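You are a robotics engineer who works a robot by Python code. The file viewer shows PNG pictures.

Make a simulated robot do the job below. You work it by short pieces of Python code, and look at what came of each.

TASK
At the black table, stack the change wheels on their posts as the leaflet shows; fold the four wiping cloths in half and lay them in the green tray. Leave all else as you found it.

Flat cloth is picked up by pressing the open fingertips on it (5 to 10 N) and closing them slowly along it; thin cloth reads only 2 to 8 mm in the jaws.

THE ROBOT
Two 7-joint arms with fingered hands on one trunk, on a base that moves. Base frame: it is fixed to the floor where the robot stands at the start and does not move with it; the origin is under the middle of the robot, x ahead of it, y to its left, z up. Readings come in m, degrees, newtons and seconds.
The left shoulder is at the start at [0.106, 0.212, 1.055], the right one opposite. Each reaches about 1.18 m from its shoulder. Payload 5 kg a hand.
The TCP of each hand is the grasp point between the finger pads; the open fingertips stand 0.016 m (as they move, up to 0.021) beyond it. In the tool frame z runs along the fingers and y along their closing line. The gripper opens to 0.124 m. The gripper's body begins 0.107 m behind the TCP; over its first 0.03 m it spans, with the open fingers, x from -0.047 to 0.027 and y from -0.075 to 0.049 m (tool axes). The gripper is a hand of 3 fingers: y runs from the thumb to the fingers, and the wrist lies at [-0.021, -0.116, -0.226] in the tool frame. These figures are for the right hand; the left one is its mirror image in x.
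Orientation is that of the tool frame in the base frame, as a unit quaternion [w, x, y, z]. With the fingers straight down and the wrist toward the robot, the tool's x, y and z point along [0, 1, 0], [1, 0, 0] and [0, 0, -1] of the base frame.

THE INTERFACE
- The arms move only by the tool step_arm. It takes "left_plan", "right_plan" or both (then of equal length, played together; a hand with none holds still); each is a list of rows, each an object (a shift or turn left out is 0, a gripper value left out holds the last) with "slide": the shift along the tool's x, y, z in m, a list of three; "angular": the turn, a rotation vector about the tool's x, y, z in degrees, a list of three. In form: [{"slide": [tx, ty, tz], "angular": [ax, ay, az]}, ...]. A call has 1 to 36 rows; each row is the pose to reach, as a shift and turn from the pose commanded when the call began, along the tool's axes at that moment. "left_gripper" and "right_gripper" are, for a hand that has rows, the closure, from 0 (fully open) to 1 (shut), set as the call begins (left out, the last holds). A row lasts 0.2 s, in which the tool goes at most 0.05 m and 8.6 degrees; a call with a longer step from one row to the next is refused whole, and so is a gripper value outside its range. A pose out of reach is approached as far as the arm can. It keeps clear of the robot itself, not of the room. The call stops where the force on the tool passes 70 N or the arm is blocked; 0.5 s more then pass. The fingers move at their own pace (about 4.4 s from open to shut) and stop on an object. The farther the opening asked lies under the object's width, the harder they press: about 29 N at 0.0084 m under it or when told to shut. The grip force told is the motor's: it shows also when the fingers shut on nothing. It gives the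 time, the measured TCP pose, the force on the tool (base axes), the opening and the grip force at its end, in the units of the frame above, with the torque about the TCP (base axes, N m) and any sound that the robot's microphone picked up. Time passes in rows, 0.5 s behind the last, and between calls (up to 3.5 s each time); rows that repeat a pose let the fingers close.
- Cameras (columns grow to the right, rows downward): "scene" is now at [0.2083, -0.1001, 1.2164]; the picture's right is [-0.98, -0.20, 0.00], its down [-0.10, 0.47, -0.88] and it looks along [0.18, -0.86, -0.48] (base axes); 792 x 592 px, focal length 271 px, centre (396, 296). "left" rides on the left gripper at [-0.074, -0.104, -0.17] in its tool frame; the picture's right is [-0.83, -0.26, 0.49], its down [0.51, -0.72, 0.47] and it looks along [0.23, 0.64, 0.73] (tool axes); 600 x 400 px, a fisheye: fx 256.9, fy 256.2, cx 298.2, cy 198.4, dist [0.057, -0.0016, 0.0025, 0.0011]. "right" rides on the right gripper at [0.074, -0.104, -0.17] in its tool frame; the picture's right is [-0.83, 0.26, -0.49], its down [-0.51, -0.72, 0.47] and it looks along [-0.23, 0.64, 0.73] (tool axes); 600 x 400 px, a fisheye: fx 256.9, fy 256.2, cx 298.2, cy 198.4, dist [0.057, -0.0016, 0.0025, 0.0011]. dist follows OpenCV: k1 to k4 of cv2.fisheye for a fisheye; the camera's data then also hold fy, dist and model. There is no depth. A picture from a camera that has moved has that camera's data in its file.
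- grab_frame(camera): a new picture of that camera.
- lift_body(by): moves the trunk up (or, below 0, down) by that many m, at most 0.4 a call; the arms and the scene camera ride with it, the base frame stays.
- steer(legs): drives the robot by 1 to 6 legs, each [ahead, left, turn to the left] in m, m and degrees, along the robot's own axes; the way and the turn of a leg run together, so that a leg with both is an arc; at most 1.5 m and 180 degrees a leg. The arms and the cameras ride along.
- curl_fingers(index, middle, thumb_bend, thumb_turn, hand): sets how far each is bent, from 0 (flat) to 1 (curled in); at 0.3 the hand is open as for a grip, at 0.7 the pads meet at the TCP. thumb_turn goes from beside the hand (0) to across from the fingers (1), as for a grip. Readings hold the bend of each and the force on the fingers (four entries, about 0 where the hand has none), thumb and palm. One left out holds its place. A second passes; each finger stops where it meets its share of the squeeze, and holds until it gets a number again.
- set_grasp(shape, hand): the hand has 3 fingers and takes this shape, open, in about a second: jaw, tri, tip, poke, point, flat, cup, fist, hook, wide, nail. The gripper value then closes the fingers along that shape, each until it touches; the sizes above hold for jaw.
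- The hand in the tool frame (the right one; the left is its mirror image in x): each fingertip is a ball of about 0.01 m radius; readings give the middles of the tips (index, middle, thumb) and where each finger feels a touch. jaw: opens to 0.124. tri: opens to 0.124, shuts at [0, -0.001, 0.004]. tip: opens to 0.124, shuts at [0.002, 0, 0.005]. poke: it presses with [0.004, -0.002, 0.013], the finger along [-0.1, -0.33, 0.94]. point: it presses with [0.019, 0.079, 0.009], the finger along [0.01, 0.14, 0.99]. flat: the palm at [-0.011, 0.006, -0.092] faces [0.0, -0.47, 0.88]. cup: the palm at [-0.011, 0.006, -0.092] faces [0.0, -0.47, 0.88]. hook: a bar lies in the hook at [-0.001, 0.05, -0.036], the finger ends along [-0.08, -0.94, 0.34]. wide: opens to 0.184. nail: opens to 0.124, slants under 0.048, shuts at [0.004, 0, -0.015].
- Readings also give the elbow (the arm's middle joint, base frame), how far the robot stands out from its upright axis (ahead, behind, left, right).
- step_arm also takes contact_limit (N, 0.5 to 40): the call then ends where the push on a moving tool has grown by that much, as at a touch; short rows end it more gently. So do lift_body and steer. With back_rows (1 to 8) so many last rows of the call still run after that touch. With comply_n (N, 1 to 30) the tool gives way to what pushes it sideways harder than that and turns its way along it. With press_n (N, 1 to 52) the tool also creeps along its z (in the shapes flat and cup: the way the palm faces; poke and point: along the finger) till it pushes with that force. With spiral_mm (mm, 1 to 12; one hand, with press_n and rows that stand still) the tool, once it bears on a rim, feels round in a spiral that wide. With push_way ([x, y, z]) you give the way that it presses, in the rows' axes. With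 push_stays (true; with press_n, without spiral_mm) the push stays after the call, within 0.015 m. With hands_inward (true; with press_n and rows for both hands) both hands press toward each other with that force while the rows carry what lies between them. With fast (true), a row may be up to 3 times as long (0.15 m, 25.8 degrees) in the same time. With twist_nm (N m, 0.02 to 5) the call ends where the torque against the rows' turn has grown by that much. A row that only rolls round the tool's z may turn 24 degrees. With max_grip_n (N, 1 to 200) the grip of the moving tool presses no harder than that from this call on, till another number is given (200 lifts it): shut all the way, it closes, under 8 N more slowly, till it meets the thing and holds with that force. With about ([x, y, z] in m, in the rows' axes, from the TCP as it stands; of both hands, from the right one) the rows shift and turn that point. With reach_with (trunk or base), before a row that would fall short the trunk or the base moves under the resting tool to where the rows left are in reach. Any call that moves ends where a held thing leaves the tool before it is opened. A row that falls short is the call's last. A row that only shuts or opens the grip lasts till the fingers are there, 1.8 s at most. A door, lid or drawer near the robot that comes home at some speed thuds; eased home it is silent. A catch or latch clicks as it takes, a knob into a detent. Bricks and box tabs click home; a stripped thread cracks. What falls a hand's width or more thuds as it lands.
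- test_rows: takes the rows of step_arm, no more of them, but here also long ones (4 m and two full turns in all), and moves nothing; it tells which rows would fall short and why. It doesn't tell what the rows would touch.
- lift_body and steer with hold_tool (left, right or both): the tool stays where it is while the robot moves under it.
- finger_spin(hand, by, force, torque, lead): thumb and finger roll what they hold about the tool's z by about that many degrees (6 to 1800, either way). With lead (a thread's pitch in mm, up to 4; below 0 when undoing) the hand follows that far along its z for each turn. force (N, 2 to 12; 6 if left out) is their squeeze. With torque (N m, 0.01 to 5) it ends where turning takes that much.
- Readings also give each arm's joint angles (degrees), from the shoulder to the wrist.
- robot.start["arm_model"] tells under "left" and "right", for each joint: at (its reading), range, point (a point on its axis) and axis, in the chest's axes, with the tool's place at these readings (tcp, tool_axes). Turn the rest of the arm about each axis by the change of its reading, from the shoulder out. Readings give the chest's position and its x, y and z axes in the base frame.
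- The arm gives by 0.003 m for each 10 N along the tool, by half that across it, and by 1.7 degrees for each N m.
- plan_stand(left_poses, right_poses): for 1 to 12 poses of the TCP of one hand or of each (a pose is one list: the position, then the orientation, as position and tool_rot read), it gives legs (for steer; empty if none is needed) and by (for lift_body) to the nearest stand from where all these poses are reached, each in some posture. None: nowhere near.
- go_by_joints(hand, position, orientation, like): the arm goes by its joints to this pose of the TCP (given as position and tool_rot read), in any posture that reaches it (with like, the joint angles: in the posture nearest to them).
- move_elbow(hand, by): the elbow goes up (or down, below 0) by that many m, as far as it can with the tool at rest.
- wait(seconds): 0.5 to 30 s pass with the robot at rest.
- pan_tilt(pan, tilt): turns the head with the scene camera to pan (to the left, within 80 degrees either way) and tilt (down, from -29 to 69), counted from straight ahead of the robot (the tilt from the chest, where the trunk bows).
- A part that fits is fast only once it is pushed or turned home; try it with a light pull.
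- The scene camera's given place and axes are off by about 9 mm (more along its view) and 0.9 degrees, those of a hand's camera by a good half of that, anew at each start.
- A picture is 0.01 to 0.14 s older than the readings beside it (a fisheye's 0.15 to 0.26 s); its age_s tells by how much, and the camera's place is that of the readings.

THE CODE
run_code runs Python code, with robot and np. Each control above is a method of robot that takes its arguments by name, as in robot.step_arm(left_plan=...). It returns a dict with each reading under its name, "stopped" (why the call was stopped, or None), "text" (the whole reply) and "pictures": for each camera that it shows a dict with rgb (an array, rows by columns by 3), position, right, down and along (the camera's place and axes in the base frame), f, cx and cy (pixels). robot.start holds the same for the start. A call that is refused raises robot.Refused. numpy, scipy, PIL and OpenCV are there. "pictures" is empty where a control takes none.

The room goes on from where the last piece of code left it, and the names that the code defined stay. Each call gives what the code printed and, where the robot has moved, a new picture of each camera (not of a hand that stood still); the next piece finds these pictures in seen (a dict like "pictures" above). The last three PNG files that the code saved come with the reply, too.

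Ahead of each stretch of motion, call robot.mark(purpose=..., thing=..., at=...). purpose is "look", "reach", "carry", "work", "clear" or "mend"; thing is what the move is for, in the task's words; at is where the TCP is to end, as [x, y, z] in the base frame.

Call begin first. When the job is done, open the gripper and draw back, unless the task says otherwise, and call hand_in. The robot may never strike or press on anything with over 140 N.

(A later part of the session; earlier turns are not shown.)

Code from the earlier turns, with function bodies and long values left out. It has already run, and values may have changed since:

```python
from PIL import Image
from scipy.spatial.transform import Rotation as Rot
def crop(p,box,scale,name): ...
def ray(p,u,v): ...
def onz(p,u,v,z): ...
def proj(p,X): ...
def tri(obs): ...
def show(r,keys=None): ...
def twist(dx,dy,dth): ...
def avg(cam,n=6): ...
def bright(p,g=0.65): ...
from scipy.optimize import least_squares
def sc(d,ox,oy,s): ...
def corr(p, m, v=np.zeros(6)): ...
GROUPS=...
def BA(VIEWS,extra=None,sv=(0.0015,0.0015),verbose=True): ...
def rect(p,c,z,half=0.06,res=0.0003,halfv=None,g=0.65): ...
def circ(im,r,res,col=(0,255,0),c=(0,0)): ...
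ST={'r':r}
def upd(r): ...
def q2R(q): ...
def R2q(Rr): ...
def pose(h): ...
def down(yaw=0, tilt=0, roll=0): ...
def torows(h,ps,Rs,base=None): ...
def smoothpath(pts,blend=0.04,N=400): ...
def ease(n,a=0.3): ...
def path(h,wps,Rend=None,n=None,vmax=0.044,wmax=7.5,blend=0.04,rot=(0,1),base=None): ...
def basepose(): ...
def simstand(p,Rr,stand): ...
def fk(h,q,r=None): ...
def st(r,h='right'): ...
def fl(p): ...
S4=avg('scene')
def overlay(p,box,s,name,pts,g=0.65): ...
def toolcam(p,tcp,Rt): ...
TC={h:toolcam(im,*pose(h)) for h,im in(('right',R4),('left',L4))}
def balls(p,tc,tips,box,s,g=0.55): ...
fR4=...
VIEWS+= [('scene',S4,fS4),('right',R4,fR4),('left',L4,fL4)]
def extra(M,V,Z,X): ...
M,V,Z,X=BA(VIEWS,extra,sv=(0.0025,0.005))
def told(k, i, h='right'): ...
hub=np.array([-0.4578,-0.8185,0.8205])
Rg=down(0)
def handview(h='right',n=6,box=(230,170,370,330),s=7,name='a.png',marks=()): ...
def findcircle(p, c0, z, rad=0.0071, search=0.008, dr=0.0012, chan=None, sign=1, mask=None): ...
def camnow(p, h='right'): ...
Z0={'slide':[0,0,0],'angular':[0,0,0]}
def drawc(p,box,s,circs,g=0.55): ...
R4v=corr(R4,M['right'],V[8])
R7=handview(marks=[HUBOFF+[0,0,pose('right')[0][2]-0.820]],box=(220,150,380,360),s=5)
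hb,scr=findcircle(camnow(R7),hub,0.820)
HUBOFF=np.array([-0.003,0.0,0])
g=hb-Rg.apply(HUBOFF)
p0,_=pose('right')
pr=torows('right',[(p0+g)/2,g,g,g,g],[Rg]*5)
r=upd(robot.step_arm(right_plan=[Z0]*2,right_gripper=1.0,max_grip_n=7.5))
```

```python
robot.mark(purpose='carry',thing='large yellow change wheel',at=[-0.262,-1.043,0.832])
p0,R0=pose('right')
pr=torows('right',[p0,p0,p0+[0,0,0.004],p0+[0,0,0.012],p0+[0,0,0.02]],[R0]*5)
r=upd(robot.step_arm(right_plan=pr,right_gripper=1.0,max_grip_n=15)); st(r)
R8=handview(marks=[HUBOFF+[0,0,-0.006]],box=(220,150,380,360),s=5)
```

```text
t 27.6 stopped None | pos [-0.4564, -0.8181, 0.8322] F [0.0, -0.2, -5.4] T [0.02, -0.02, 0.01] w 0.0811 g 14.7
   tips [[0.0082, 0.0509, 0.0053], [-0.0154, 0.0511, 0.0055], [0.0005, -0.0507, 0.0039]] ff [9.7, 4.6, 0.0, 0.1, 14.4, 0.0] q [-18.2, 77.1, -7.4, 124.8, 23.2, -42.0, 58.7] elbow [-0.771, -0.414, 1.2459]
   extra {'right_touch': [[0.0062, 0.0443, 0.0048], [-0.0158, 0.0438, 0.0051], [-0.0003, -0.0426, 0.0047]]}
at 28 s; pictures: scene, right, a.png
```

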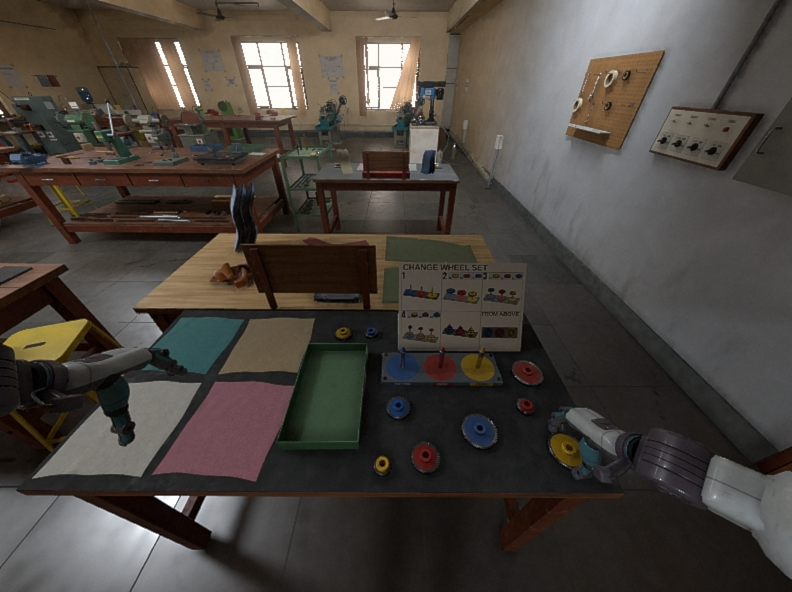

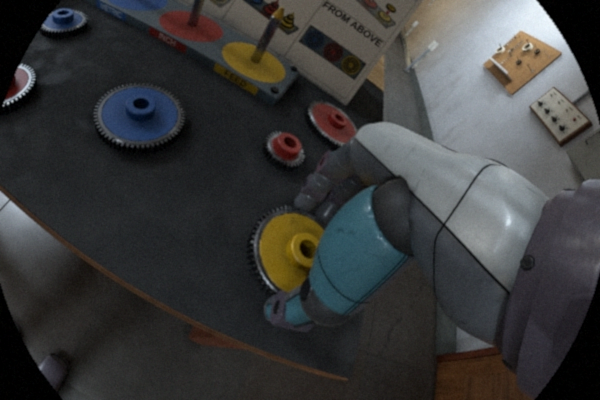

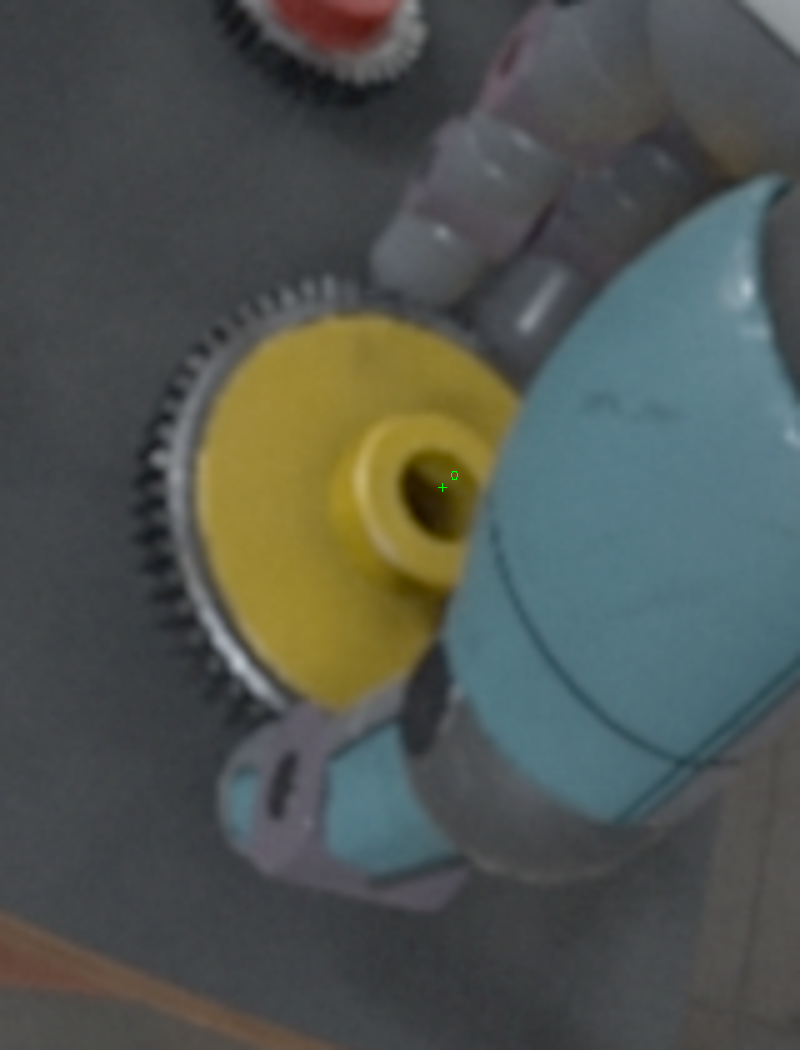

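```python
def held(p,z=-0.005,h='right'):
    tc=corr(TC[h],M[h]); tc['rgb']=p['rgb']
    return findcircle(tc,[-0.003,0,z],z,mask=lambda e:(e[:,0]>-0.3))
hc,scr=held(R8); print('bore in tool',hc.round(4),scr)
CH={'Y':lambda g:np.log((g[...,0]+g[...,1])/2+4)-np.log(g[...,2]+4),'R':lambda g:np.log(g[...,0]+4)-np.log((g[...,1]+g[...,2])/2+4),'B':lambda g:1.5*(np.log(g[...,2]+4)-np.log(g[...,0]+4))}
for k in 'BRY':
    print(k,[(rad,[np.round(x,4) for x in findcircle(R4v,X['d'+k],0.8158,rad,0.002,0.002,CH[k],-1)]) for rad in (0.048,0.049,0.05,0.051)])
post=told('tY',8); print(post)
tgt=post-Rg.apply(hc); tgt[2]=0.94
p0,_=pose('right')
pr=path('right',[p0+[0,0,0.115],tgt+[0,0,0.012],tgt],Rg,vmax=0.035,blend=[0.09,0.03])
print(len(pr),robot.test_rows(right_plan=pr)['text'])
ps=np.array([p0+pose('right')[1].apply(x['slide']) for x in pr]); print(np.c_[np.linalg.norm(ps[:,:2]-tgt[:2],axis=1),ps[:,2]].round(3))
```

```text
bore in tool [-0.0027 -0.0002 -0.005 ] 0.9700530750796826
B [(0.048, [array([-0.0247, -1.0058,  0.8158]), np.float64(0.5821)]), (0.049, [array([-0.0245, -1.0068,  0.8158]), np.float64(0.6583)]), (0.05, [array([-0.0242, -1.0069,  0.8158]), np.float64(0.7091)]), (0.051, [array([-0.0239, -1.0073,  0.8158]), np.float64(0.7345)])]
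R [(0.048, [array([-0.1421, -1.0241,  0.8158]), np.float64(0.6243)]), (0.049, [array([-0.1418, -1.0246,  0.8158]), np.float64(0.7147)]), (0.05, [array([-0.1417, -1.0249,  0.8158]), np.float64(0.7638)]), (0.051, [array([-0.1414, -1.025 ,  0.8158]), np.float64(0.782)])]
Y [(0.048, [array([-0.2593, -1.042 ,  0.8158]), np.float64(0.7658)]), (0.049, [array([-0.2594, -1.0421,  0.8158]), np.float64(0.812)]), (0.05, [array([-0.2596, -1.0423,  0.8158]), np.float64(0.8346)]), (0.051, [array([-0.2595, -1.0425,  0.8158]), np.float64(0.8433)])]
[-0.26541696 -1.04403343  0.90497833]
14 every row is in reach
right fingertips at the last pose, as now bent (base frame): [[-0.248, -1.094, 0.933], [-0.272, -1.098, 0.933], [-0.271, -0.994, 0.935]]
[[0.297 0.842]
 [0.297 0.862]
 [0.294 0.889]
 [0.28  0.919]
 [0.254 0.94 ]
 [0.221 0.948]
 [0.187 0.949]
 [0.153 0.95 ]
 [0.119 0.95 ]
 [0.085 0.951]
 [0.052 0.951]
 [0.024 0.951]
 [0.005 0.948]
 [0.    0.94 ]]
at 28 s; pictures: scene
```

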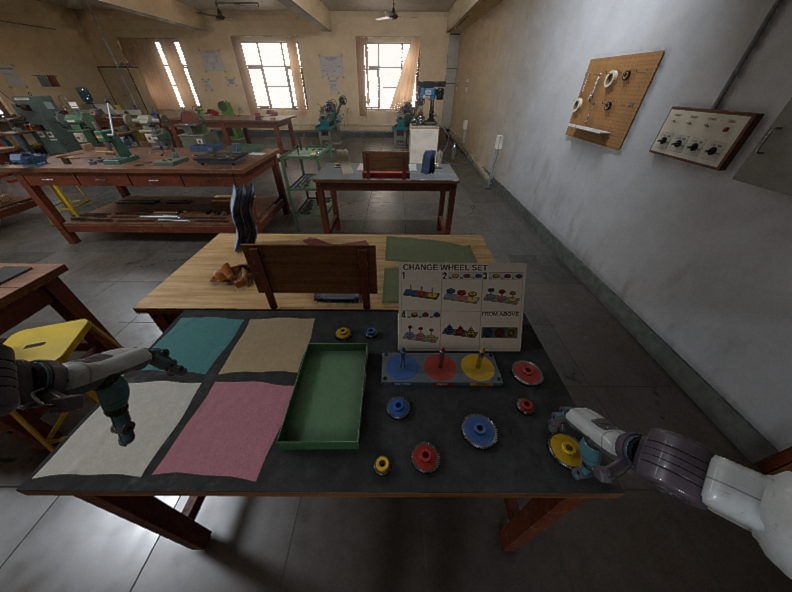

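```python
r=upd(robot.step_arm(right_plan=pr)); st(r)
R9=avg('right',8); R9c=camnow(R9)
overlay(R9c,(100,100,400,400),4.5,'a.png',{k:told(k,8) for k in X})
print(held(R9))
```

```text
t 30.8 stopped None | pos [-0.2638, -1.0455, 0.9385] F [0.2, 0.1, -5.1] T [0.0, 0.02, -0.02] w 0.0811 g 14.9
   tips [[0.0096, 0.0517, 0.0059], [-0.015, 0.0512, 0.0049], [-0.0006, -0.0511, 0.0038]] ff [9.2, 5.5, 0.1, 0.0, 14.9, 0.1] q [-57.9, 134.1, 35.7, 108.2, 40.1, -37.5, 94.0] elbow [-0.5821, -0.7501, 1.455]
   extra {'right_touch': [[0.007, 0.0445, 0.0053], [-0.0153, 0.044, 0.0054], [-0.0007, -0.0432, 0.0035]]}
(array([-0.00287058, -0.00050845, -0.005     ]), np.float64(0.9985724484544711))
at 31 s; pictures: scene, right, a.png
```

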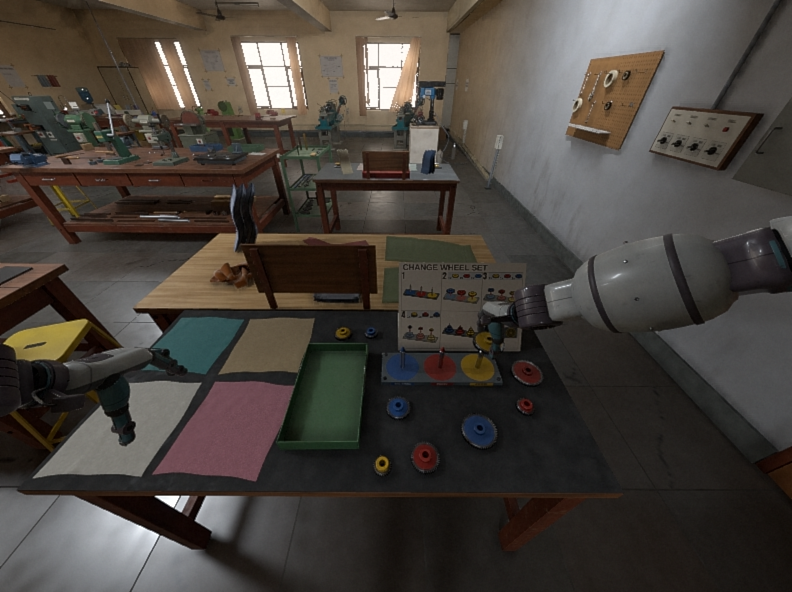

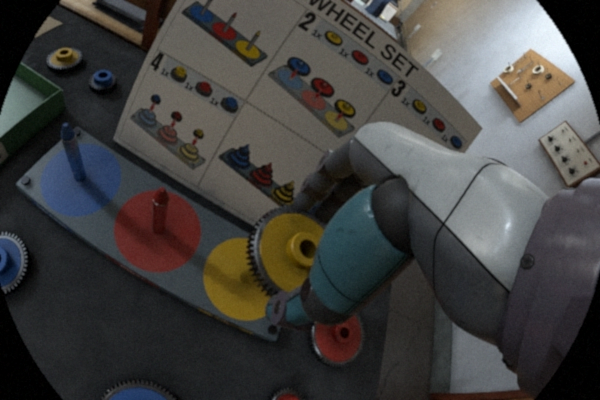

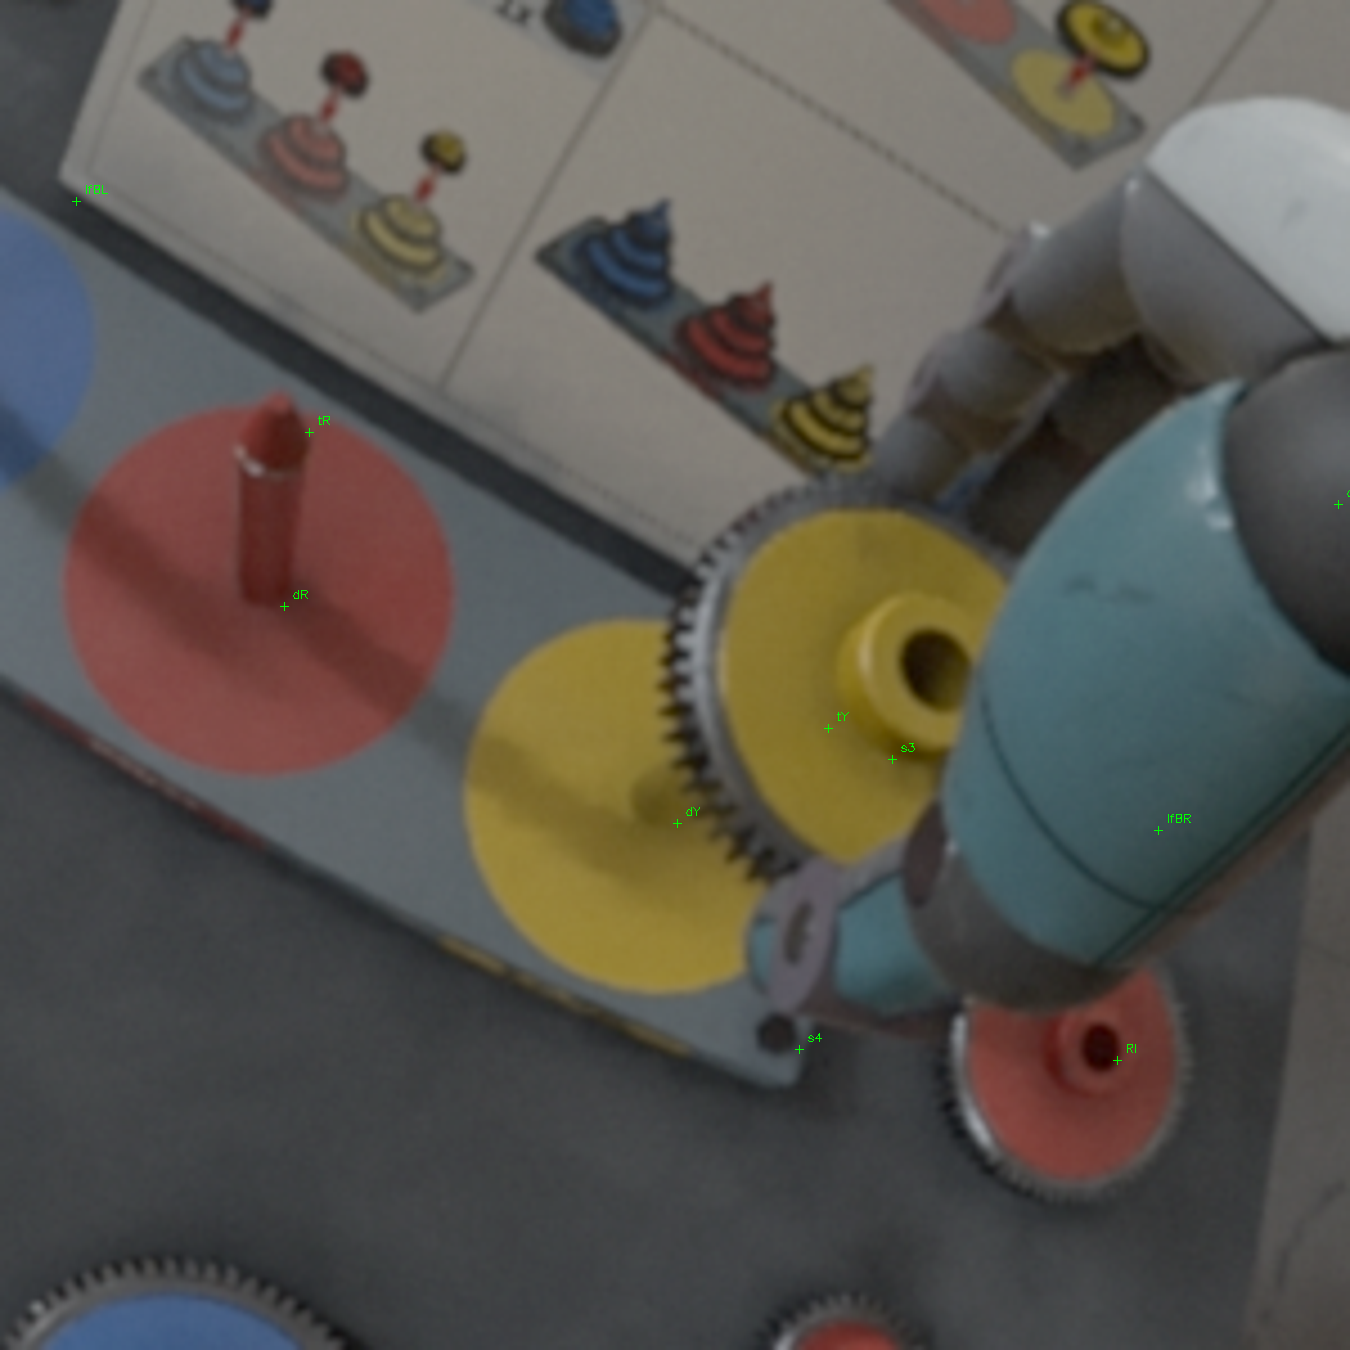

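```python
ONTABLE=set(GROUPS['hub'])-{'Yl'}
def locate(pc,keys,v0=None,search=0.009,verbose=True,discs='BRY',iters=2):
    # pc: camera placed by told pose; returns per-view offset v (true = told + v) and the pixel features
    v=np.zeros(6) if v0 is None else np.array(v0,float)
    for it in range(iters):
        q=corr(pc,np.zeros(6),v); f={}; scs={}
        for k in keys:
            u=proj(q,X[k])[0]
            if not(8<u[0]<592 and 8<u[1]<392) or np.hypot(u[0]-298,u[1]-198)>292: continue
            sr=search if it==0 else 0.002
            if k[0]=='s': c,s=findcircle(q,X[k],X[k][2],0.0042,sr,0.0014)
            elif k[0]=='d': c,s=findcircle(q,X[k],X[k][2],0.051,sr,0.002,CH[k[1]],-1)
            else: c,s=findcircle(q,X[k],X[k][2],0.0071,sr,0.0016)
            scs[k]=round(s,2)
            if s>(0.35 if k[0]=='d' else 0.5): f[k]=tuple(proj(q,c)[0])
        def res(v):
            q=corr(pc,np.zeros(6),v); return np.r_[((proj(q,[X[k] for k in f])-np.array(list(f.values())))/0.4).ravel(),v[:3]/0.004,v[3:]/0.007]
        v=least_squares(res,v,loss='cauchy',f_scale=2,x_scale=0.001).x
    e=res(v)[:-6].reshape(-1,2)*0.4
    if verbose: print('v',(v[:3]*1000).round(1),np.degrees(v[3:]).round(2),{k:(float(scs[k]),ee.round(1).tolist()) for k,ee in zip(f,e)},'missed',{k:float(s) for k,s in scs.items() if k not in f})
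    return v,f
v9,f9=locate(R9c,['Ym','Bs','Rl','s1','s2','s4','dB','dR','dY'])
overlay(corr(R9c,np.zeros(6),v9),(0,30,400,400),3.5,'a.png',X)
def totold(pc,v,x):
    o=pc['position']; return o+Rot.from_rotvec(v[3:]).inv().apply(np.array(x)-o-v[:3])
print(totold(R9c,v9,X['tY']).round(4),totold(R9c,v9,X['dY']).round(4))
```

```text
v [-2.2 -0.7  3.2] [ 0.37 -0.32  0.29] {'Ym': (0.95, [0.0, 0.2]), 'Bs': (0.98, [0.4, 0.1]), 'Rl': (0.98, [-0.1, -0.1]), 's1': (0.75, [-1.5, -2.1]), 's2': (0.83, [-1.7, -3.9]), 's4': (0.93, [-0.3, -0.5]), 'dB': (0.85, [-0.1, 0.1]), 'dR': (0.96, [0.3, 0.1]), 'dY': (0.58, [0.7, 1.5])} missed {}
[-0.2574 -1.0439  0.9067] [-0.2581 -1.0445  0.8135]
at 31 s; pictures: a.png
```

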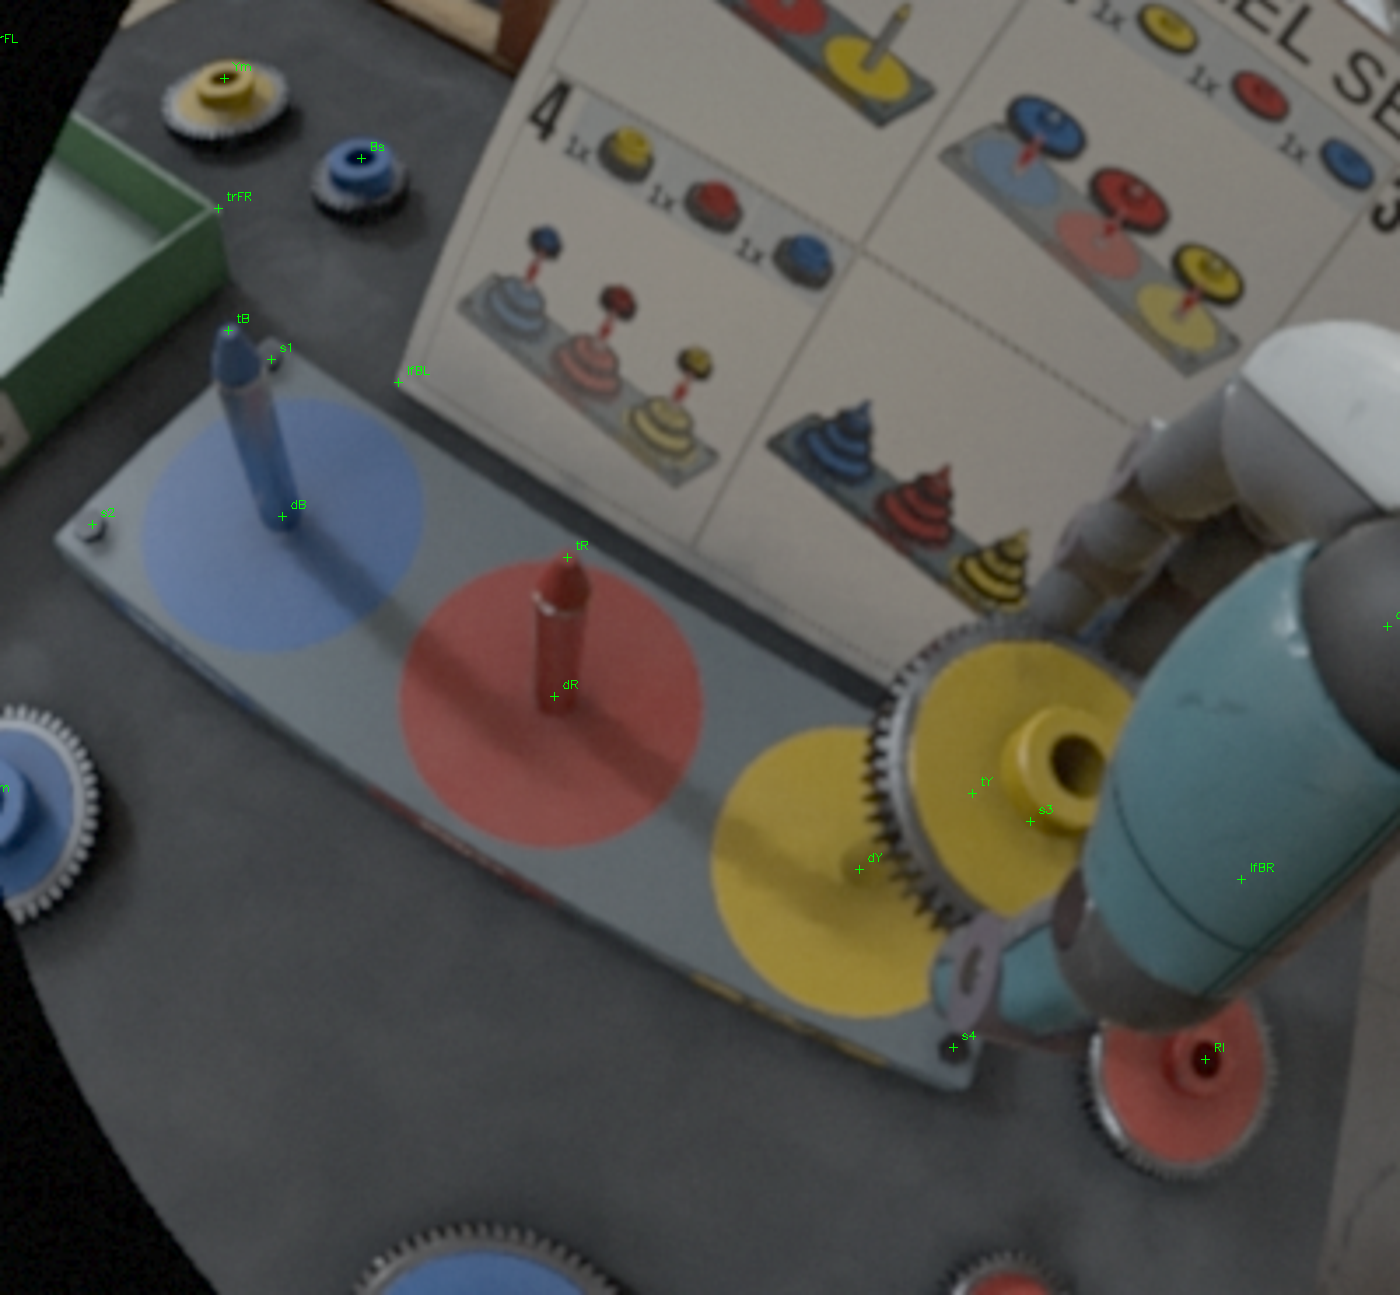

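```python
def rawcam(p,h='right'):
    tc=TC[h]; t,Rt=pose(h); q=dict(tc); q['rgb']=p['rgb']; q['position']=t+Rt.apply(tc['position'])
    for k in('right','down','along'): q[k]=Rt.apply(tc[k])
    return q
f9m={k:f9[k] for k in('Ym','Bs','Rl','s4','dB','dR','dY')}
f9m.update(sc(dict(tB=(229,328),tR=(568,555),s2=(91,528),trFR=(216,208),lfBL=(398,382)),0,30,3.5))
for k in 'BRY':
    c,s=findcircle(R4v,X['d'+k],0.8158,0.051,0.002,0.002,CH[k],-1); fR4['d'+k]=tuple(proj(R4v,c)[0])
VIEWS.append(('right',rawcam(R9),f9m))
M,V,Z,X=BA(VIEWS,extra,sv=(0.0025,0.005))
for k in GROUPS['tip']: print(k,X[k].round(4),told(k,10).round(4),told('d'+k[1],10).round(4))
print(onz(camnow(R9),*f9['dY'],told('dY',10)[2]).round(4),held(R9))
```

```text
scene [1.4 4.1 3. ] [-0.04 -0.03 -0.43]
right [ 2.2  1.6 -0.3] [ 0.05 -0.03 -0.03]
left [-0.4 -7.7 -2.2] [ 0.43  0.08 -0.34]
scene [-1.1  1.   0.4] [0.02 0.01 0.1 ] rms 0.34 [('trNL', [1.2, -0.8])]
scene [-0.   0.2 -0.4] [-0.01 -0.01 -0.03] rms 0.32 [('t1', [-1.3, 0.1])]
scene [ 0.9  0.1 -0.5] [-0.02  0.07 -0.03] rms 0.33 [('trNR', [-1.2, 0.7])]
right [-0.3  2.4 -2. ] [-0.36 -0.02 -0.03] rms 0.4 []
right [ 0.7 -1.  -0. ] [-0.12  0.14  0.05] rms 0.36 []
right [-0.7  1.1 -2.2] [ 0.12 -0.16 -0.14] rms 0.38 []
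left [-1.3 -0.8  2.2] [-0.05  0.03 -0.29] rms 0.25 []
scene [-0.5 -1.1 -0.8] [ 0.01 -0.    0.02] rms 0.23 []
right [5.8 0.3 0.9] [-0.17 -0.44  0.14] rms 0.3 []
left [ 0.7 -3.3  0.9] [-0.32  0.13  0.28] rms 0.3 []
right [-0.9  0.2  1.3] [ 0.05 -0.18  0.17] rms 0.3 []
{'table': np.float64(0.7964), 'cloth': np.float64(0.799), 'hub': np.float64(0.8204), 'plate': np.float64(0.8145), 'tip': np.float64(0.9074), 'tray': np.float64(0.836)}
tB [-0.0212 -1.0087  0.9073] [-0.0212 -1.0096  0.9055] [-0.0216 -1.0097  0.8122]
tR [-0.1394 -1.0269  0.9071] [-0.1394 -1.0276  0.9057] [-0.1397 -1.0276  0.8125]
tY [-0.2571 -1.0446  0.9077] [-0.2571 -1.0448  0.9066] [-0.2576 -1.0449  0.8131]
[-0.2563 -1.0458  0.8131] (array([-0.00299967, -0.00037302, -0.005     ]), np.float64(0.9985846918193433))
at 31 s; pictures: none, as the robot has not moved
```

```python
hc=held(R9)[0]
post=np.array([-0.2565,-1.0452,0]); tgt=post-Rg.apply(hc)
zs=[0.935,0.930,0.925,0.920,0.915,0.910,0.905,0.900]
p0,_=pose('right')
ps=[np.array([tgt[0],tgt[1],z+0.0015]) for z in zs]; ps[0][:2]=(ps[0][:2]+p0[:2])/2
# the aim stands 1.5 mm over the loaded pose
pr=torows('right',[p-[0,0,0.0015] for p in ps],[Rg]*len(ps))
r=upd(robot.step_arm(right_plan=pr,contact_limit=7)); st(r); print(tgt.round(4))
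```

```text
t 33.6 stopped None | pos [-0.2536, -1.045, 0.9] F [-0.9, -2.0, -5.7] T [0.01, 0.0, 0.01] w 0.0808 g 15.0
   tips [[0.0096, 0.0517, 0.0059], [-0.0153, 0.0505, 0.0048], [-0.0009, -0.0511, 0.0045]] ff [9.9, 5.7, 0.0, 0.0, 14.0, 0.0] q [-63.4, 135.4, 37.8, 106.1, 35.6, -38.3, 97.9] elbow [-0.5711, -0.764, 1.425]
   extra {'right_touch': [[0.0064, 0.0449, 0.0048], [-0.0145, 0.0441, 0.005], [-0.0006, -0.0429, 0.0041]]}
[-0.2535 -1.0451 -0.005 ]
at 34 s; pictures: scene, right
```

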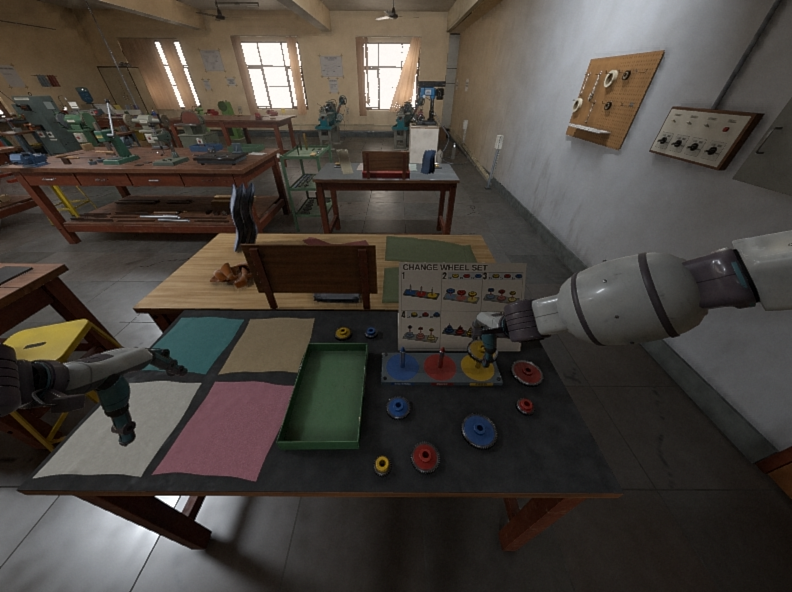

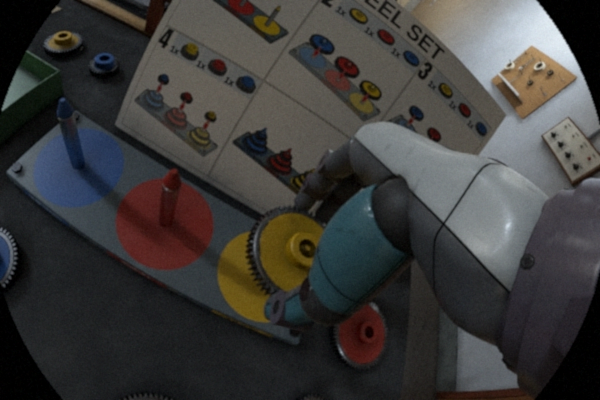

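```python
p0,_=pose('right'); t2=p0+[-0.0003,-0.0006,0]
zs=list(np.arange(0.892,0.838,-0.009))+[0.835,0.832,0.8295,0.8275,0.826]
pr=torows('right',[[t2[0],t2[1],z] for z in zs],[Rg]*len(zs))
r=upd(robot.step_arm(right_plan=pr,contact_limit=7)); st(r)
```

```text
t 38.0 stopped stopped in row 12 (right hand): the force on the tool changed by as much as was asked; the commanded pose now lies on the row's line, as far along as the tool got | pos [-0.2538, -1.0449, 0.8286] F [0.2, -1.1, -1.4] T [-0.07, -0.06, 0.01] w 0.0805 g 14.5
   tips [[0.0096, 0.0517, 0.0059], [-0.0153, 0.0505, 0.0048], [-0.0009, -0.0511, 0.0045]] ff [9.8, 5.8, 0.1, 0.0, 14.7, 0.0] q [-66.4, 143.6, 29.1, 100.8, 23.2, -33.5, 116.1] elbow [-0.515, -0.7981, 1.4118]
   extra {'right_touch': [[0.0076, 0.0437, 0.0048], [-0.0149, 0.044, 0.0051], [0.0003, -0.0431, 0.005]], 'stopped in row 12 (right hand)': "the force on the tool changed by as much as was asked; the commanded pose now lies on the row's line, as far along as the tool got"}
at 38 s; pictures: scene, right
```

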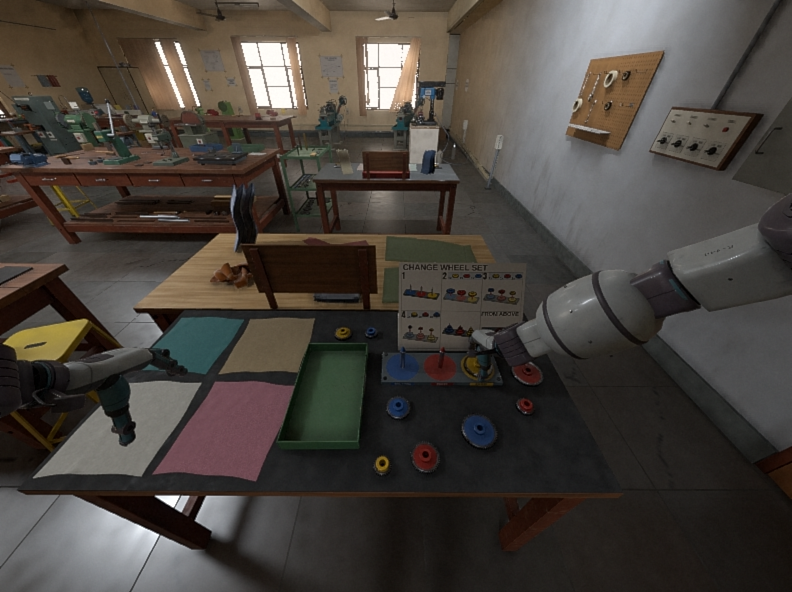

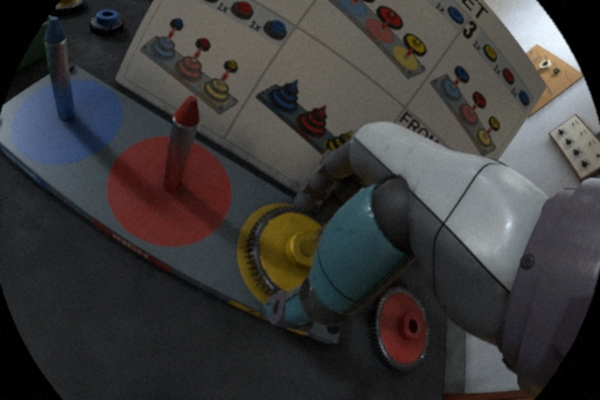

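```python
OD=dict(Yl=0.088,Rl=0.096,Bl=0.092,Ym=0.064,Rm=0.074,Bm=0.068,Ys=0.046,Rs=0.05,Bs=0.044)
NAME={k:{'l':'large','m':'medium','s':'small'}[k[1]]+' '+{'Y':'yellow','R':'red','B':'blue'}[k[0]]+' change wheel' for k in OD}
def clos(w): return float(np.clip(1-w/0.124,0,1))
# check the rim sizes in the head camera's picture
S4c=corr(S4,M['scene'],V[7]); row=[]
for k in OD:
    im=rect(S4c,X[k],Z['hub']-0.011,0.055,0.0004); circ(im,OD[k]/2,0.0004); row.append(im)
Image.fromarray(np.vstack([np.hstack(row[i:i+3]) for i in(0,3,6)])).save('a.png')
def go(h,rows,**kw):
    t=robot.test_rows(**{h+'_plan':rows})
    if 'every row' not in t['text']: print('NOT MOVED:',t['text']); raise RuntimeError('out of reach')
    r=upd(robot.step_arm(**{h+'_plan':rows},**kw)); return r
robot.mark(purpose='clear',thing=NAME['Yl'],at=fl(pose('right')[0]+[0,0,0.05]))
r=upd(robot.step_arm(right_plan=[Z0],right_gripper=clos(0.110))); st(r)
tg=X['Rl']-Rg.apply(HUBOFF)+[-0.002,0,0]; tg[2]=0.85
robot.mark(purpose='reach',thing=NAME['Rl'],at=fl([tg[0],tg[1],0.814]))
p0,_=pose('right')
r=go('right',path('right',[p0+[0,0,0.06],tg+[0,0,0.04],tg],Rg,vmax=0.035,blend=0.04)); st(r)
```

```text
t 39.8 stopped None | pos [-0.2539, -1.0446, 0.8284] F [-0.2, 0.3, -0.2] T [-0.06, -0.04, 0.0] w 0.1101 g 0.1
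   tips [[0.0089, 0.0654, 0.0048], [-0.0157, 0.065, 0.005], [-0.0001, -0.0663, 0.0039]] ff [0.1, 0.0, 0.0, 0.1, 0.0, 0.0] q [-66.3, 143.7, 28.9, 100.8, 23.5, -33.4, 116.0] elbow [-0.5137, -0.7982, 1.413]
   extra {'left_mean force': [0.02, -0.26, 0.17], 'right_mean force': [-0.02, -0.16, -0.01]}
t 42.4 stopped None | pos [-0.4115, -1.0524, 0.8501] F [-0.2, 0.2, -0.1] T [-0.04, -0.02, 0.0] w 0.1101 g 0.1
   tips [[0.0089, 0.0654, 0.0048], [-0.0157, 0.065, 0.005], [-0.0001, -0.0663, 0.0039]] ff [0.1, 0.0, 0.0, 0.1, 0.1, 0.0] q [-60.0, 130.1, 22.0, 98.5, 20.1, -21.3, 108.0] elbow [-0.6141, -0.731, 1.4299]
at 42 s; pictures: scene, right, a.png
```

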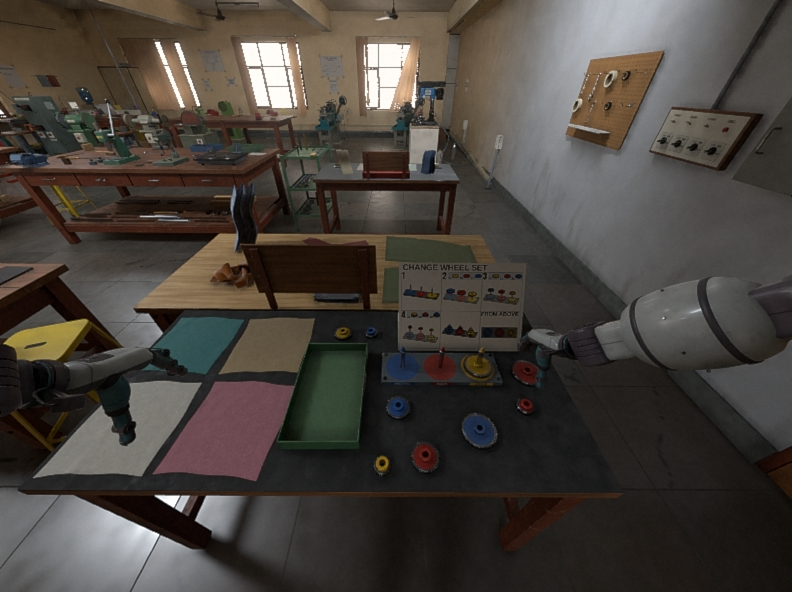

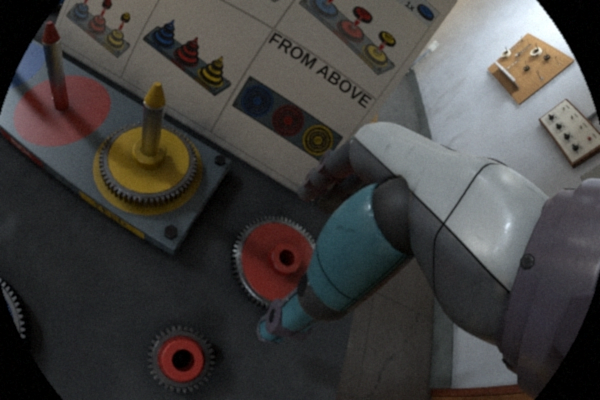

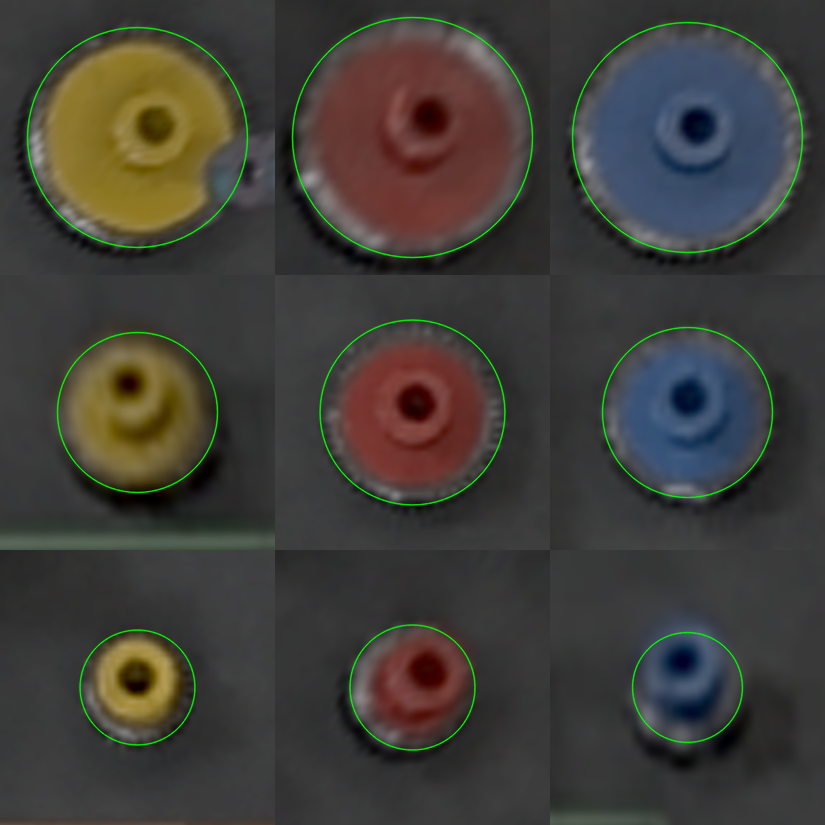

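```python
def P3(k,z): return np.array([X[k][0],X[k][1],z])
seq=[P3('Rl',0.814),P3('Rl',0.94),P3('dR',0.94),P3('dR',0.83),P3('dR',0.94),P3('Bl',0.9),P3('Bl',0.814),P3('Bl',0.94),P3('dB',0.94),P3('dB',0.83),P3('dB',0.94),P3('Ym',0.94),P3('Ym',0.814),P3('Ym',0.94),P3('dY',0.94),P3('dY',0.85)]
print(robot.test_rows(right_plan=torows('right',seq,[Rg]*len(seq)))['text'])
def ikswivel(h,p,Rr,q0,ez):
    def res(q):
        a,B,pts=fk(h,q); return np.r_[(a-p)*100,(B.inv()*Rr).as_rotvec()*30,(pts[3][2]-ez)*10,(q-q0)*1e-4]
    return least_squares(res,np.array(q0,float)).x
q=ST['r']['right_joint angles']
for k,z in(('Rl',0.85),('dR',0.94),('dR',0.83),('dB',0.83)):
    qq=np.array(q,float)
    for ez in(1.4,1.3,1.2,1.1,1.0):
        qq=ikswivel('right',P3(k,z),Rg,qq,ez); print(k,z,ez,qq.round(0),fk('right',qq)[2][3].round(2))
```

```text
right hand would fall short: row 4, 5, 9, 10, 11, 12, 13, 14, 15 (row 4: joint 1, 2 at its end (1 is at the shoulder); short by 0.066 m and 0.0 degrees; another posture of the arm reaches the last pose; with reach_with the robot looks for a place from which the rows are in reach)
right fingertips at the last pose, as now bent (base frame): [[-0.238, -1.109, 0.844], [-0.263, -1.112, 0.844], [-0.267, -0.981, 0.845]]
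Rl 0.85 1.4 [-65. 125.  31.  98.  30. -24.  92.] [-0.64 -0.71  1.4 ]
Rl 0.85 1.3 [-91. 114.  70.  98.  41. -35.  63.] [-0.69 -0.65  1.3 ]
Rl 0.85 1.2 [-127.  115.  117.   98.   43.  -46.   45.] [-0.7 -0.6  1.2]
Rl 0.85 1.1 [-148.  125.  149.   98.   40.  -56.   29.] [-0.66 -0.55  1.1 ]
Rl 0.85 1.0 [-156.  141.  172.   98.   33.  -67.   12.] [-0.58 -0.53  1.  ]
dR 0.94 1.4 [-69. 140.  53. 109.  42. -52.  94.] [-0.53 -0.79  1.4 ]
dR 0.94 1.3 [-87. 134.  76. 109.  39. -62.  80.] [-0.57 -0.76  1.3 ]
dR 0.94 1.2 [-107.  134.  101.  109.   35.  -71.   67.] [-0.58 -0.73  1.2 ]
dR 0.94 1.1 [-125.  139.  125.  109.   29.  -79.   54.] [-0.55 -0.69  1.1 ]
dR 0.94 1.0 [-139.  152.  147.  109.   19.  -86.   37.] [-0.48 -0.63  1.  ]
dR 0.83 1.4 [-69. 153.  35. 101.  30. -41. 117.] [-0.44 -0.83  1.4 ]
dR 0.83 1.3 [-85. 141.  59. 101.  31. -51.  94.] [-0.53 -0.79  1.3 ]
dR 0.83 1.2 [-104.  136.   86.  101.   29.  -59.   78.] [-0.56 -0.74  1.2 ]
dR 0.83 1.1 [-124.  138.  113.  101.   24.  -66.   61.] [-0.55 -0.69  1.1 ]
dR 0.83 1.0 [-141.  148.  138.  101.   17.  -73.   43.] [-0.5  -0.62  1.  ]
dB 0.83 1.4 [-70. 166.  37.  98.  37. -45. 121.] [-0.33 -0.85  1.4 ]
dB 0.83 1.3 [-84. 154.  58.  98.  34. -56. 101.] [-0.42 -0.83  1.3 ]
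dB 0.83 1.2 [-100.  148.   80.   98.   29.  -65.   86.] [-0.47 -0.79  1.2 ]
dB 0.83 1.1 [-117.  149.  103.   98.   22.  -72.   70.] [-0.47 -0.74  1.1 ]
dB 0.83 1.0 [-135.  156.  128.   98.   12.  -77.   52.] [-0.43 -0.66  1.  ]
at 42 s; pictures: scene
```

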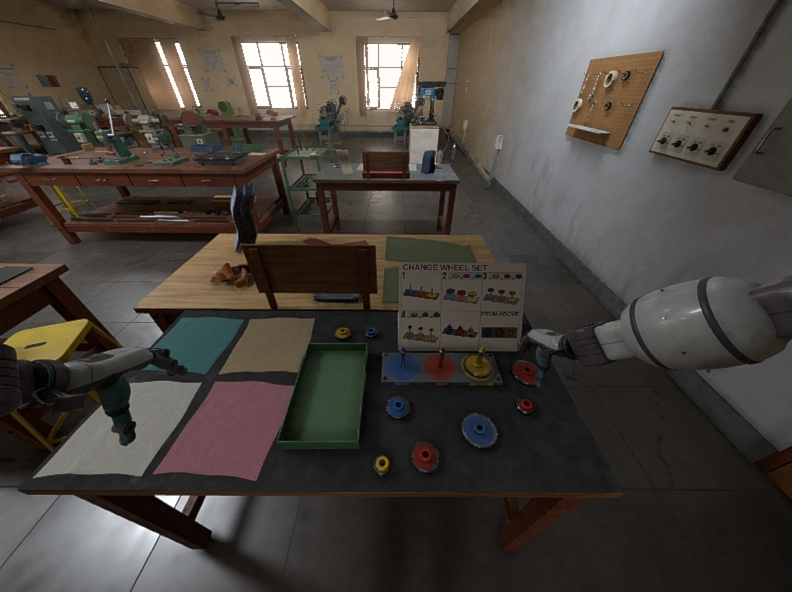

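```python
def rb(p):
    b,Rb=basepose(); return Rb.inv().apply(np.array(p)-b)
qc=np.array(ST['r']['right_joint angles'])
for (ka,za),(kb,zb),ez in((('Rl',0.85),('Rl',0.9),1.2),(('Rl',0.95),('Rl',0.95),1.2),(('Rl',0.95),('Rl',0.95),1.12),(('Rl',0.97),('Bl',0.97),1.15)):
    qa=ikswivel('right',P3(ka,za),Rg,qc,1.43+za-0.85); qb=ikswivel('right',P3(kb,zb),Rg,[53,65,-63,98,43,-46,45],ez)
    print(ka,za,kb,zb,qa.round(0),qb.round(0))
    for s in np.linspace(0,1,9):
        p,Rr,pts=fk('right',qa+(qb-qa)*s); print('  ',rb(p).round(3),np.degrees((Rg.inv()*Rr).as_rotvec()).round(0),rb(pts[3]).round(2))
```

```text
Rl 0.85 Rl 0.9 [-60. 130.  22.  98.  21. -22. 108.] [ 50.  66. -54. 102.  46. -51.  41.]
   [ 0.683 -0.417  0.85 ] [-0.  0. -0.] [ 0.33 -0.57  1.43]
   [ 0.68  -0.559  0.925] [-5. -8.  8.] [ 0.26 -0.61  1.47]
   [ 0.644 -0.665  0.971] [ -7. -13.  15.] [ 0.18 -0.65  1.48]
   [ 0.599 -0.726  0.979] [ -7. -14.  21.] [ 0.12 -0.67  1.45]
   [ 0.567 -0.74   0.957] [ -6. -12.  25.] [ 0.07 -0.69  1.41]
   [ 0.561 -0.707  0.92 ] [-3. -9. 25.] [ 0.05 -0.69  1.34]
   [ 0.586 -0.635  0.888] [-1. -4. 20.] [ 0.07 -0.68  1.28]
   [ 0.631 -0.534  0.879] [ 0. -1. 12.] [ 0.11 -0.66  1.23]
   [ 0.683 -0.417  0.9  ] [-0. -0.  0.] [ 0.18 -0.64  1.2 ]
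Rl 0.95 Rl 0.95 [-43. 135.   9. 105.  27. -18. 109.] [ 48.  66. -46. 105.  48. -57.  37.]
   [ 0.683 -0.417  0.95 ] [-0. -0. -0.] [ 0.32 -0.54  1.53]
   [ 0.678 -0.539  1.01 ] [-6. -6.  8.] [ 0.24 -0.6   1.54]
   [ 0.649 -0.63   1.04 ] [-9. -9. 15.] [ 0.17 -0.64  1.53]
   [ 0.614 -0.685  1.039] [ -9. -10.  21.] [ 0.11 -0.67  1.49]
   [ 0.59  -0.699  1.014] [-8. -9. 24.] [ 0.07 -0.68  1.43]
   [ 0.586 -0.673  0.978] [-5. -7. 23.] [ 0.05 -0.69  1.36]
   [ 0.605 -0.612  0.948] [-3. -3. 19.] [ 0.07 -0.68  1.3 ]
   [ 0.641 -0.524  0.936] [-1. -1. 11.] [ 0.11 -0.67  1.24]
   [ 0.683 -0.417  0.95 ] [-0. -0.  0.] [ 0.17 -0.64  1.2 ]
Rl 0.95 Rl 0.95 [-43. 135.   9. 105.  27. -18. 109.] [ 34.  57. -24. 105.  44. -66.  28.]
   [ 0.683 -0.417  0.95 ] [-0. -0. -0.] [ 0.32 -0.54  1.53]
   [ 0.684 -0.529  1.005] [-6. -6.  7.] [ 0.25 -0.6   1.53]
   [ 0.661 -0.616  1.034] [-10. -10.  14.] [ 0.17 -0.64  1.51]
   [ 0.63  -0.67   1.035] [-10. -11.  19.] [ 0.11 -0.67  1.46]
   [ 0.606 -0.687  1.013] [ -9. -11.  22.] [ 0.07 -0.69  1.39]
   [ 0.6   -0.666  0.98 ] [-6. -9. 22.] [ 0.05 -0.69  1.32]
   [ 0.614 -0.61   0.95 ] [-3. -6. 19.] [ 0.06 -0.67  1.24]
   [ 0.644 -0.524  0.937] [-1. -2. 11.] [ 0.1  -0.65  1.17]
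   [ 0.683 -0.417  0.95 ] [-0. -0.  0.] [ 0.16 -0.6   1.12]
Rl 0.97 Bl 0.97 [-40. 137.   7. 106.  28. -17. 109.] [ 38.  62. -46. 138.  29. -81.  63.]
   [ 0.683 -0.417  0.97 ] [-0. -0. -0.] [ 0.32 -0.54  1.55]
   [ 0.647 -0.511  0.999] [-4. -5.  8.] [ 0.24 -0.59  1.55]
   [ 0.599 -0.567  1.003] [-5. -7. 15.] [ 0.17 -0.64  1.53]
   [ 0.554 -0.581  0.987] [-5. -7. 20.] [ 0.11 -0.67  1.48]
   [ 0.521 -0.557  0.961] [-3. -6. 22.] [ 0.07 -0.69  1.42]
   [ 0.504 -0.499  0.938] [-2. -4. 21.] [ 0.05 -0.69  1.34]
   [ 0.5   -0.416  0.929] [ 0. -2. 17.] [ 0.06 -0.68  1.27]
   [ 0.502 -0.32   0.94 ] [ 1. -0. 10.] [ 0.1  -0.66  1.2 ]
   [ 0.499 -0.222  0.97 ] [ 0.  0. -0.] [ 0.16 -0.62  1.15]
at 42 s; pictures: none, as the robot has not moved
```

```python
b,Rb=basepose()
tgB=X['Bl']-Rg.apply(HUBOFF); 
robot.mark(purpose='mend',thing=NAME['Bl'],at=fl([tgB[0],tgB[1],0.95]))
p0,_=pose('right'); w=b+Rb.apply([0.50,-0.42,0.96])
r=go('right',path('right',[p0+[0,0,0.08],w],Rg,vmax=0.04,blend=0.07)); st(r)
qa=np.array(r['right_joint angles']); qb=ikswivel('right',np.r_[tgB[:2],0.95],Rg,[38,62,-46,138,29,-81,63],1.12); print(qb.round(0))
for s in np.linspace(0,1,9):
    p,Rr,pts=fk('right',qa+(qb-qa)*s); print('  ',rb(p).round(3),np.degrees((Rg.inv()*Rr).as_rotvec()).round(0),rb(pts[3]).round(2))
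```

```text
t 44.6 stopped None | pos [-0.4405, -0.874, 0.9599] F [-0.1, -0.2, -0.1] T [0.03, -0.01, 0.02] w 0.1101 g 0.1
   tips [[0.0089, 0.0654, 0.0048], [-0.0157, 0.065, 0.005], [-0.0001, -0.0663, 0.0039]] ff [0.1, 0.1, 0.0, 0.0, 0.0, 0.1] q [-22.9, 117.0, -7.2, 128.7, 18.2, -31.5, 101.4] elbow [-0.708, -0.58, 1.518]
[ 32.  59. -42. 137.  26. -81.  60.]
   [ 0.501 -0.418  0.96 ] [-0. -0.  0.] [ 0.17 -0.64  1.52]
   [ 0.496 -0.444  0.962] [-3. -2.  5.] [ 0.12 -0.66  1.48]
   [ 0.489 -0.454  0.957] [-4. -2.  9.] [ 0.09 -0.68  1.44]
   [ 0.483 -0.448  0.948] [-4. -3. 12.] [ 0.06 -0.69  1.38]
   [ 0.481 -0.425  0.937] [-4. -2. 13.] [ 0.05 -0.69  1.33]
   [ 0.483 -0.388  0.929] [-3. -1. 12.] [ 0.05 -0.68  1.27]
   [ 0.488 -0.339  0.928] [-2. -0. 10.] [ 0.07 -0.66  1.21]
   [ 0.494 -0.281  0.934] [-1.  0.  6.] [ 0.1  -0.64  1.16]
   [ 0.499 -0.219  0.95 ] [ 0. -0.  0.] [ 0.14 -0.61  1.12]
at 45 s; pictures: scene, right
```

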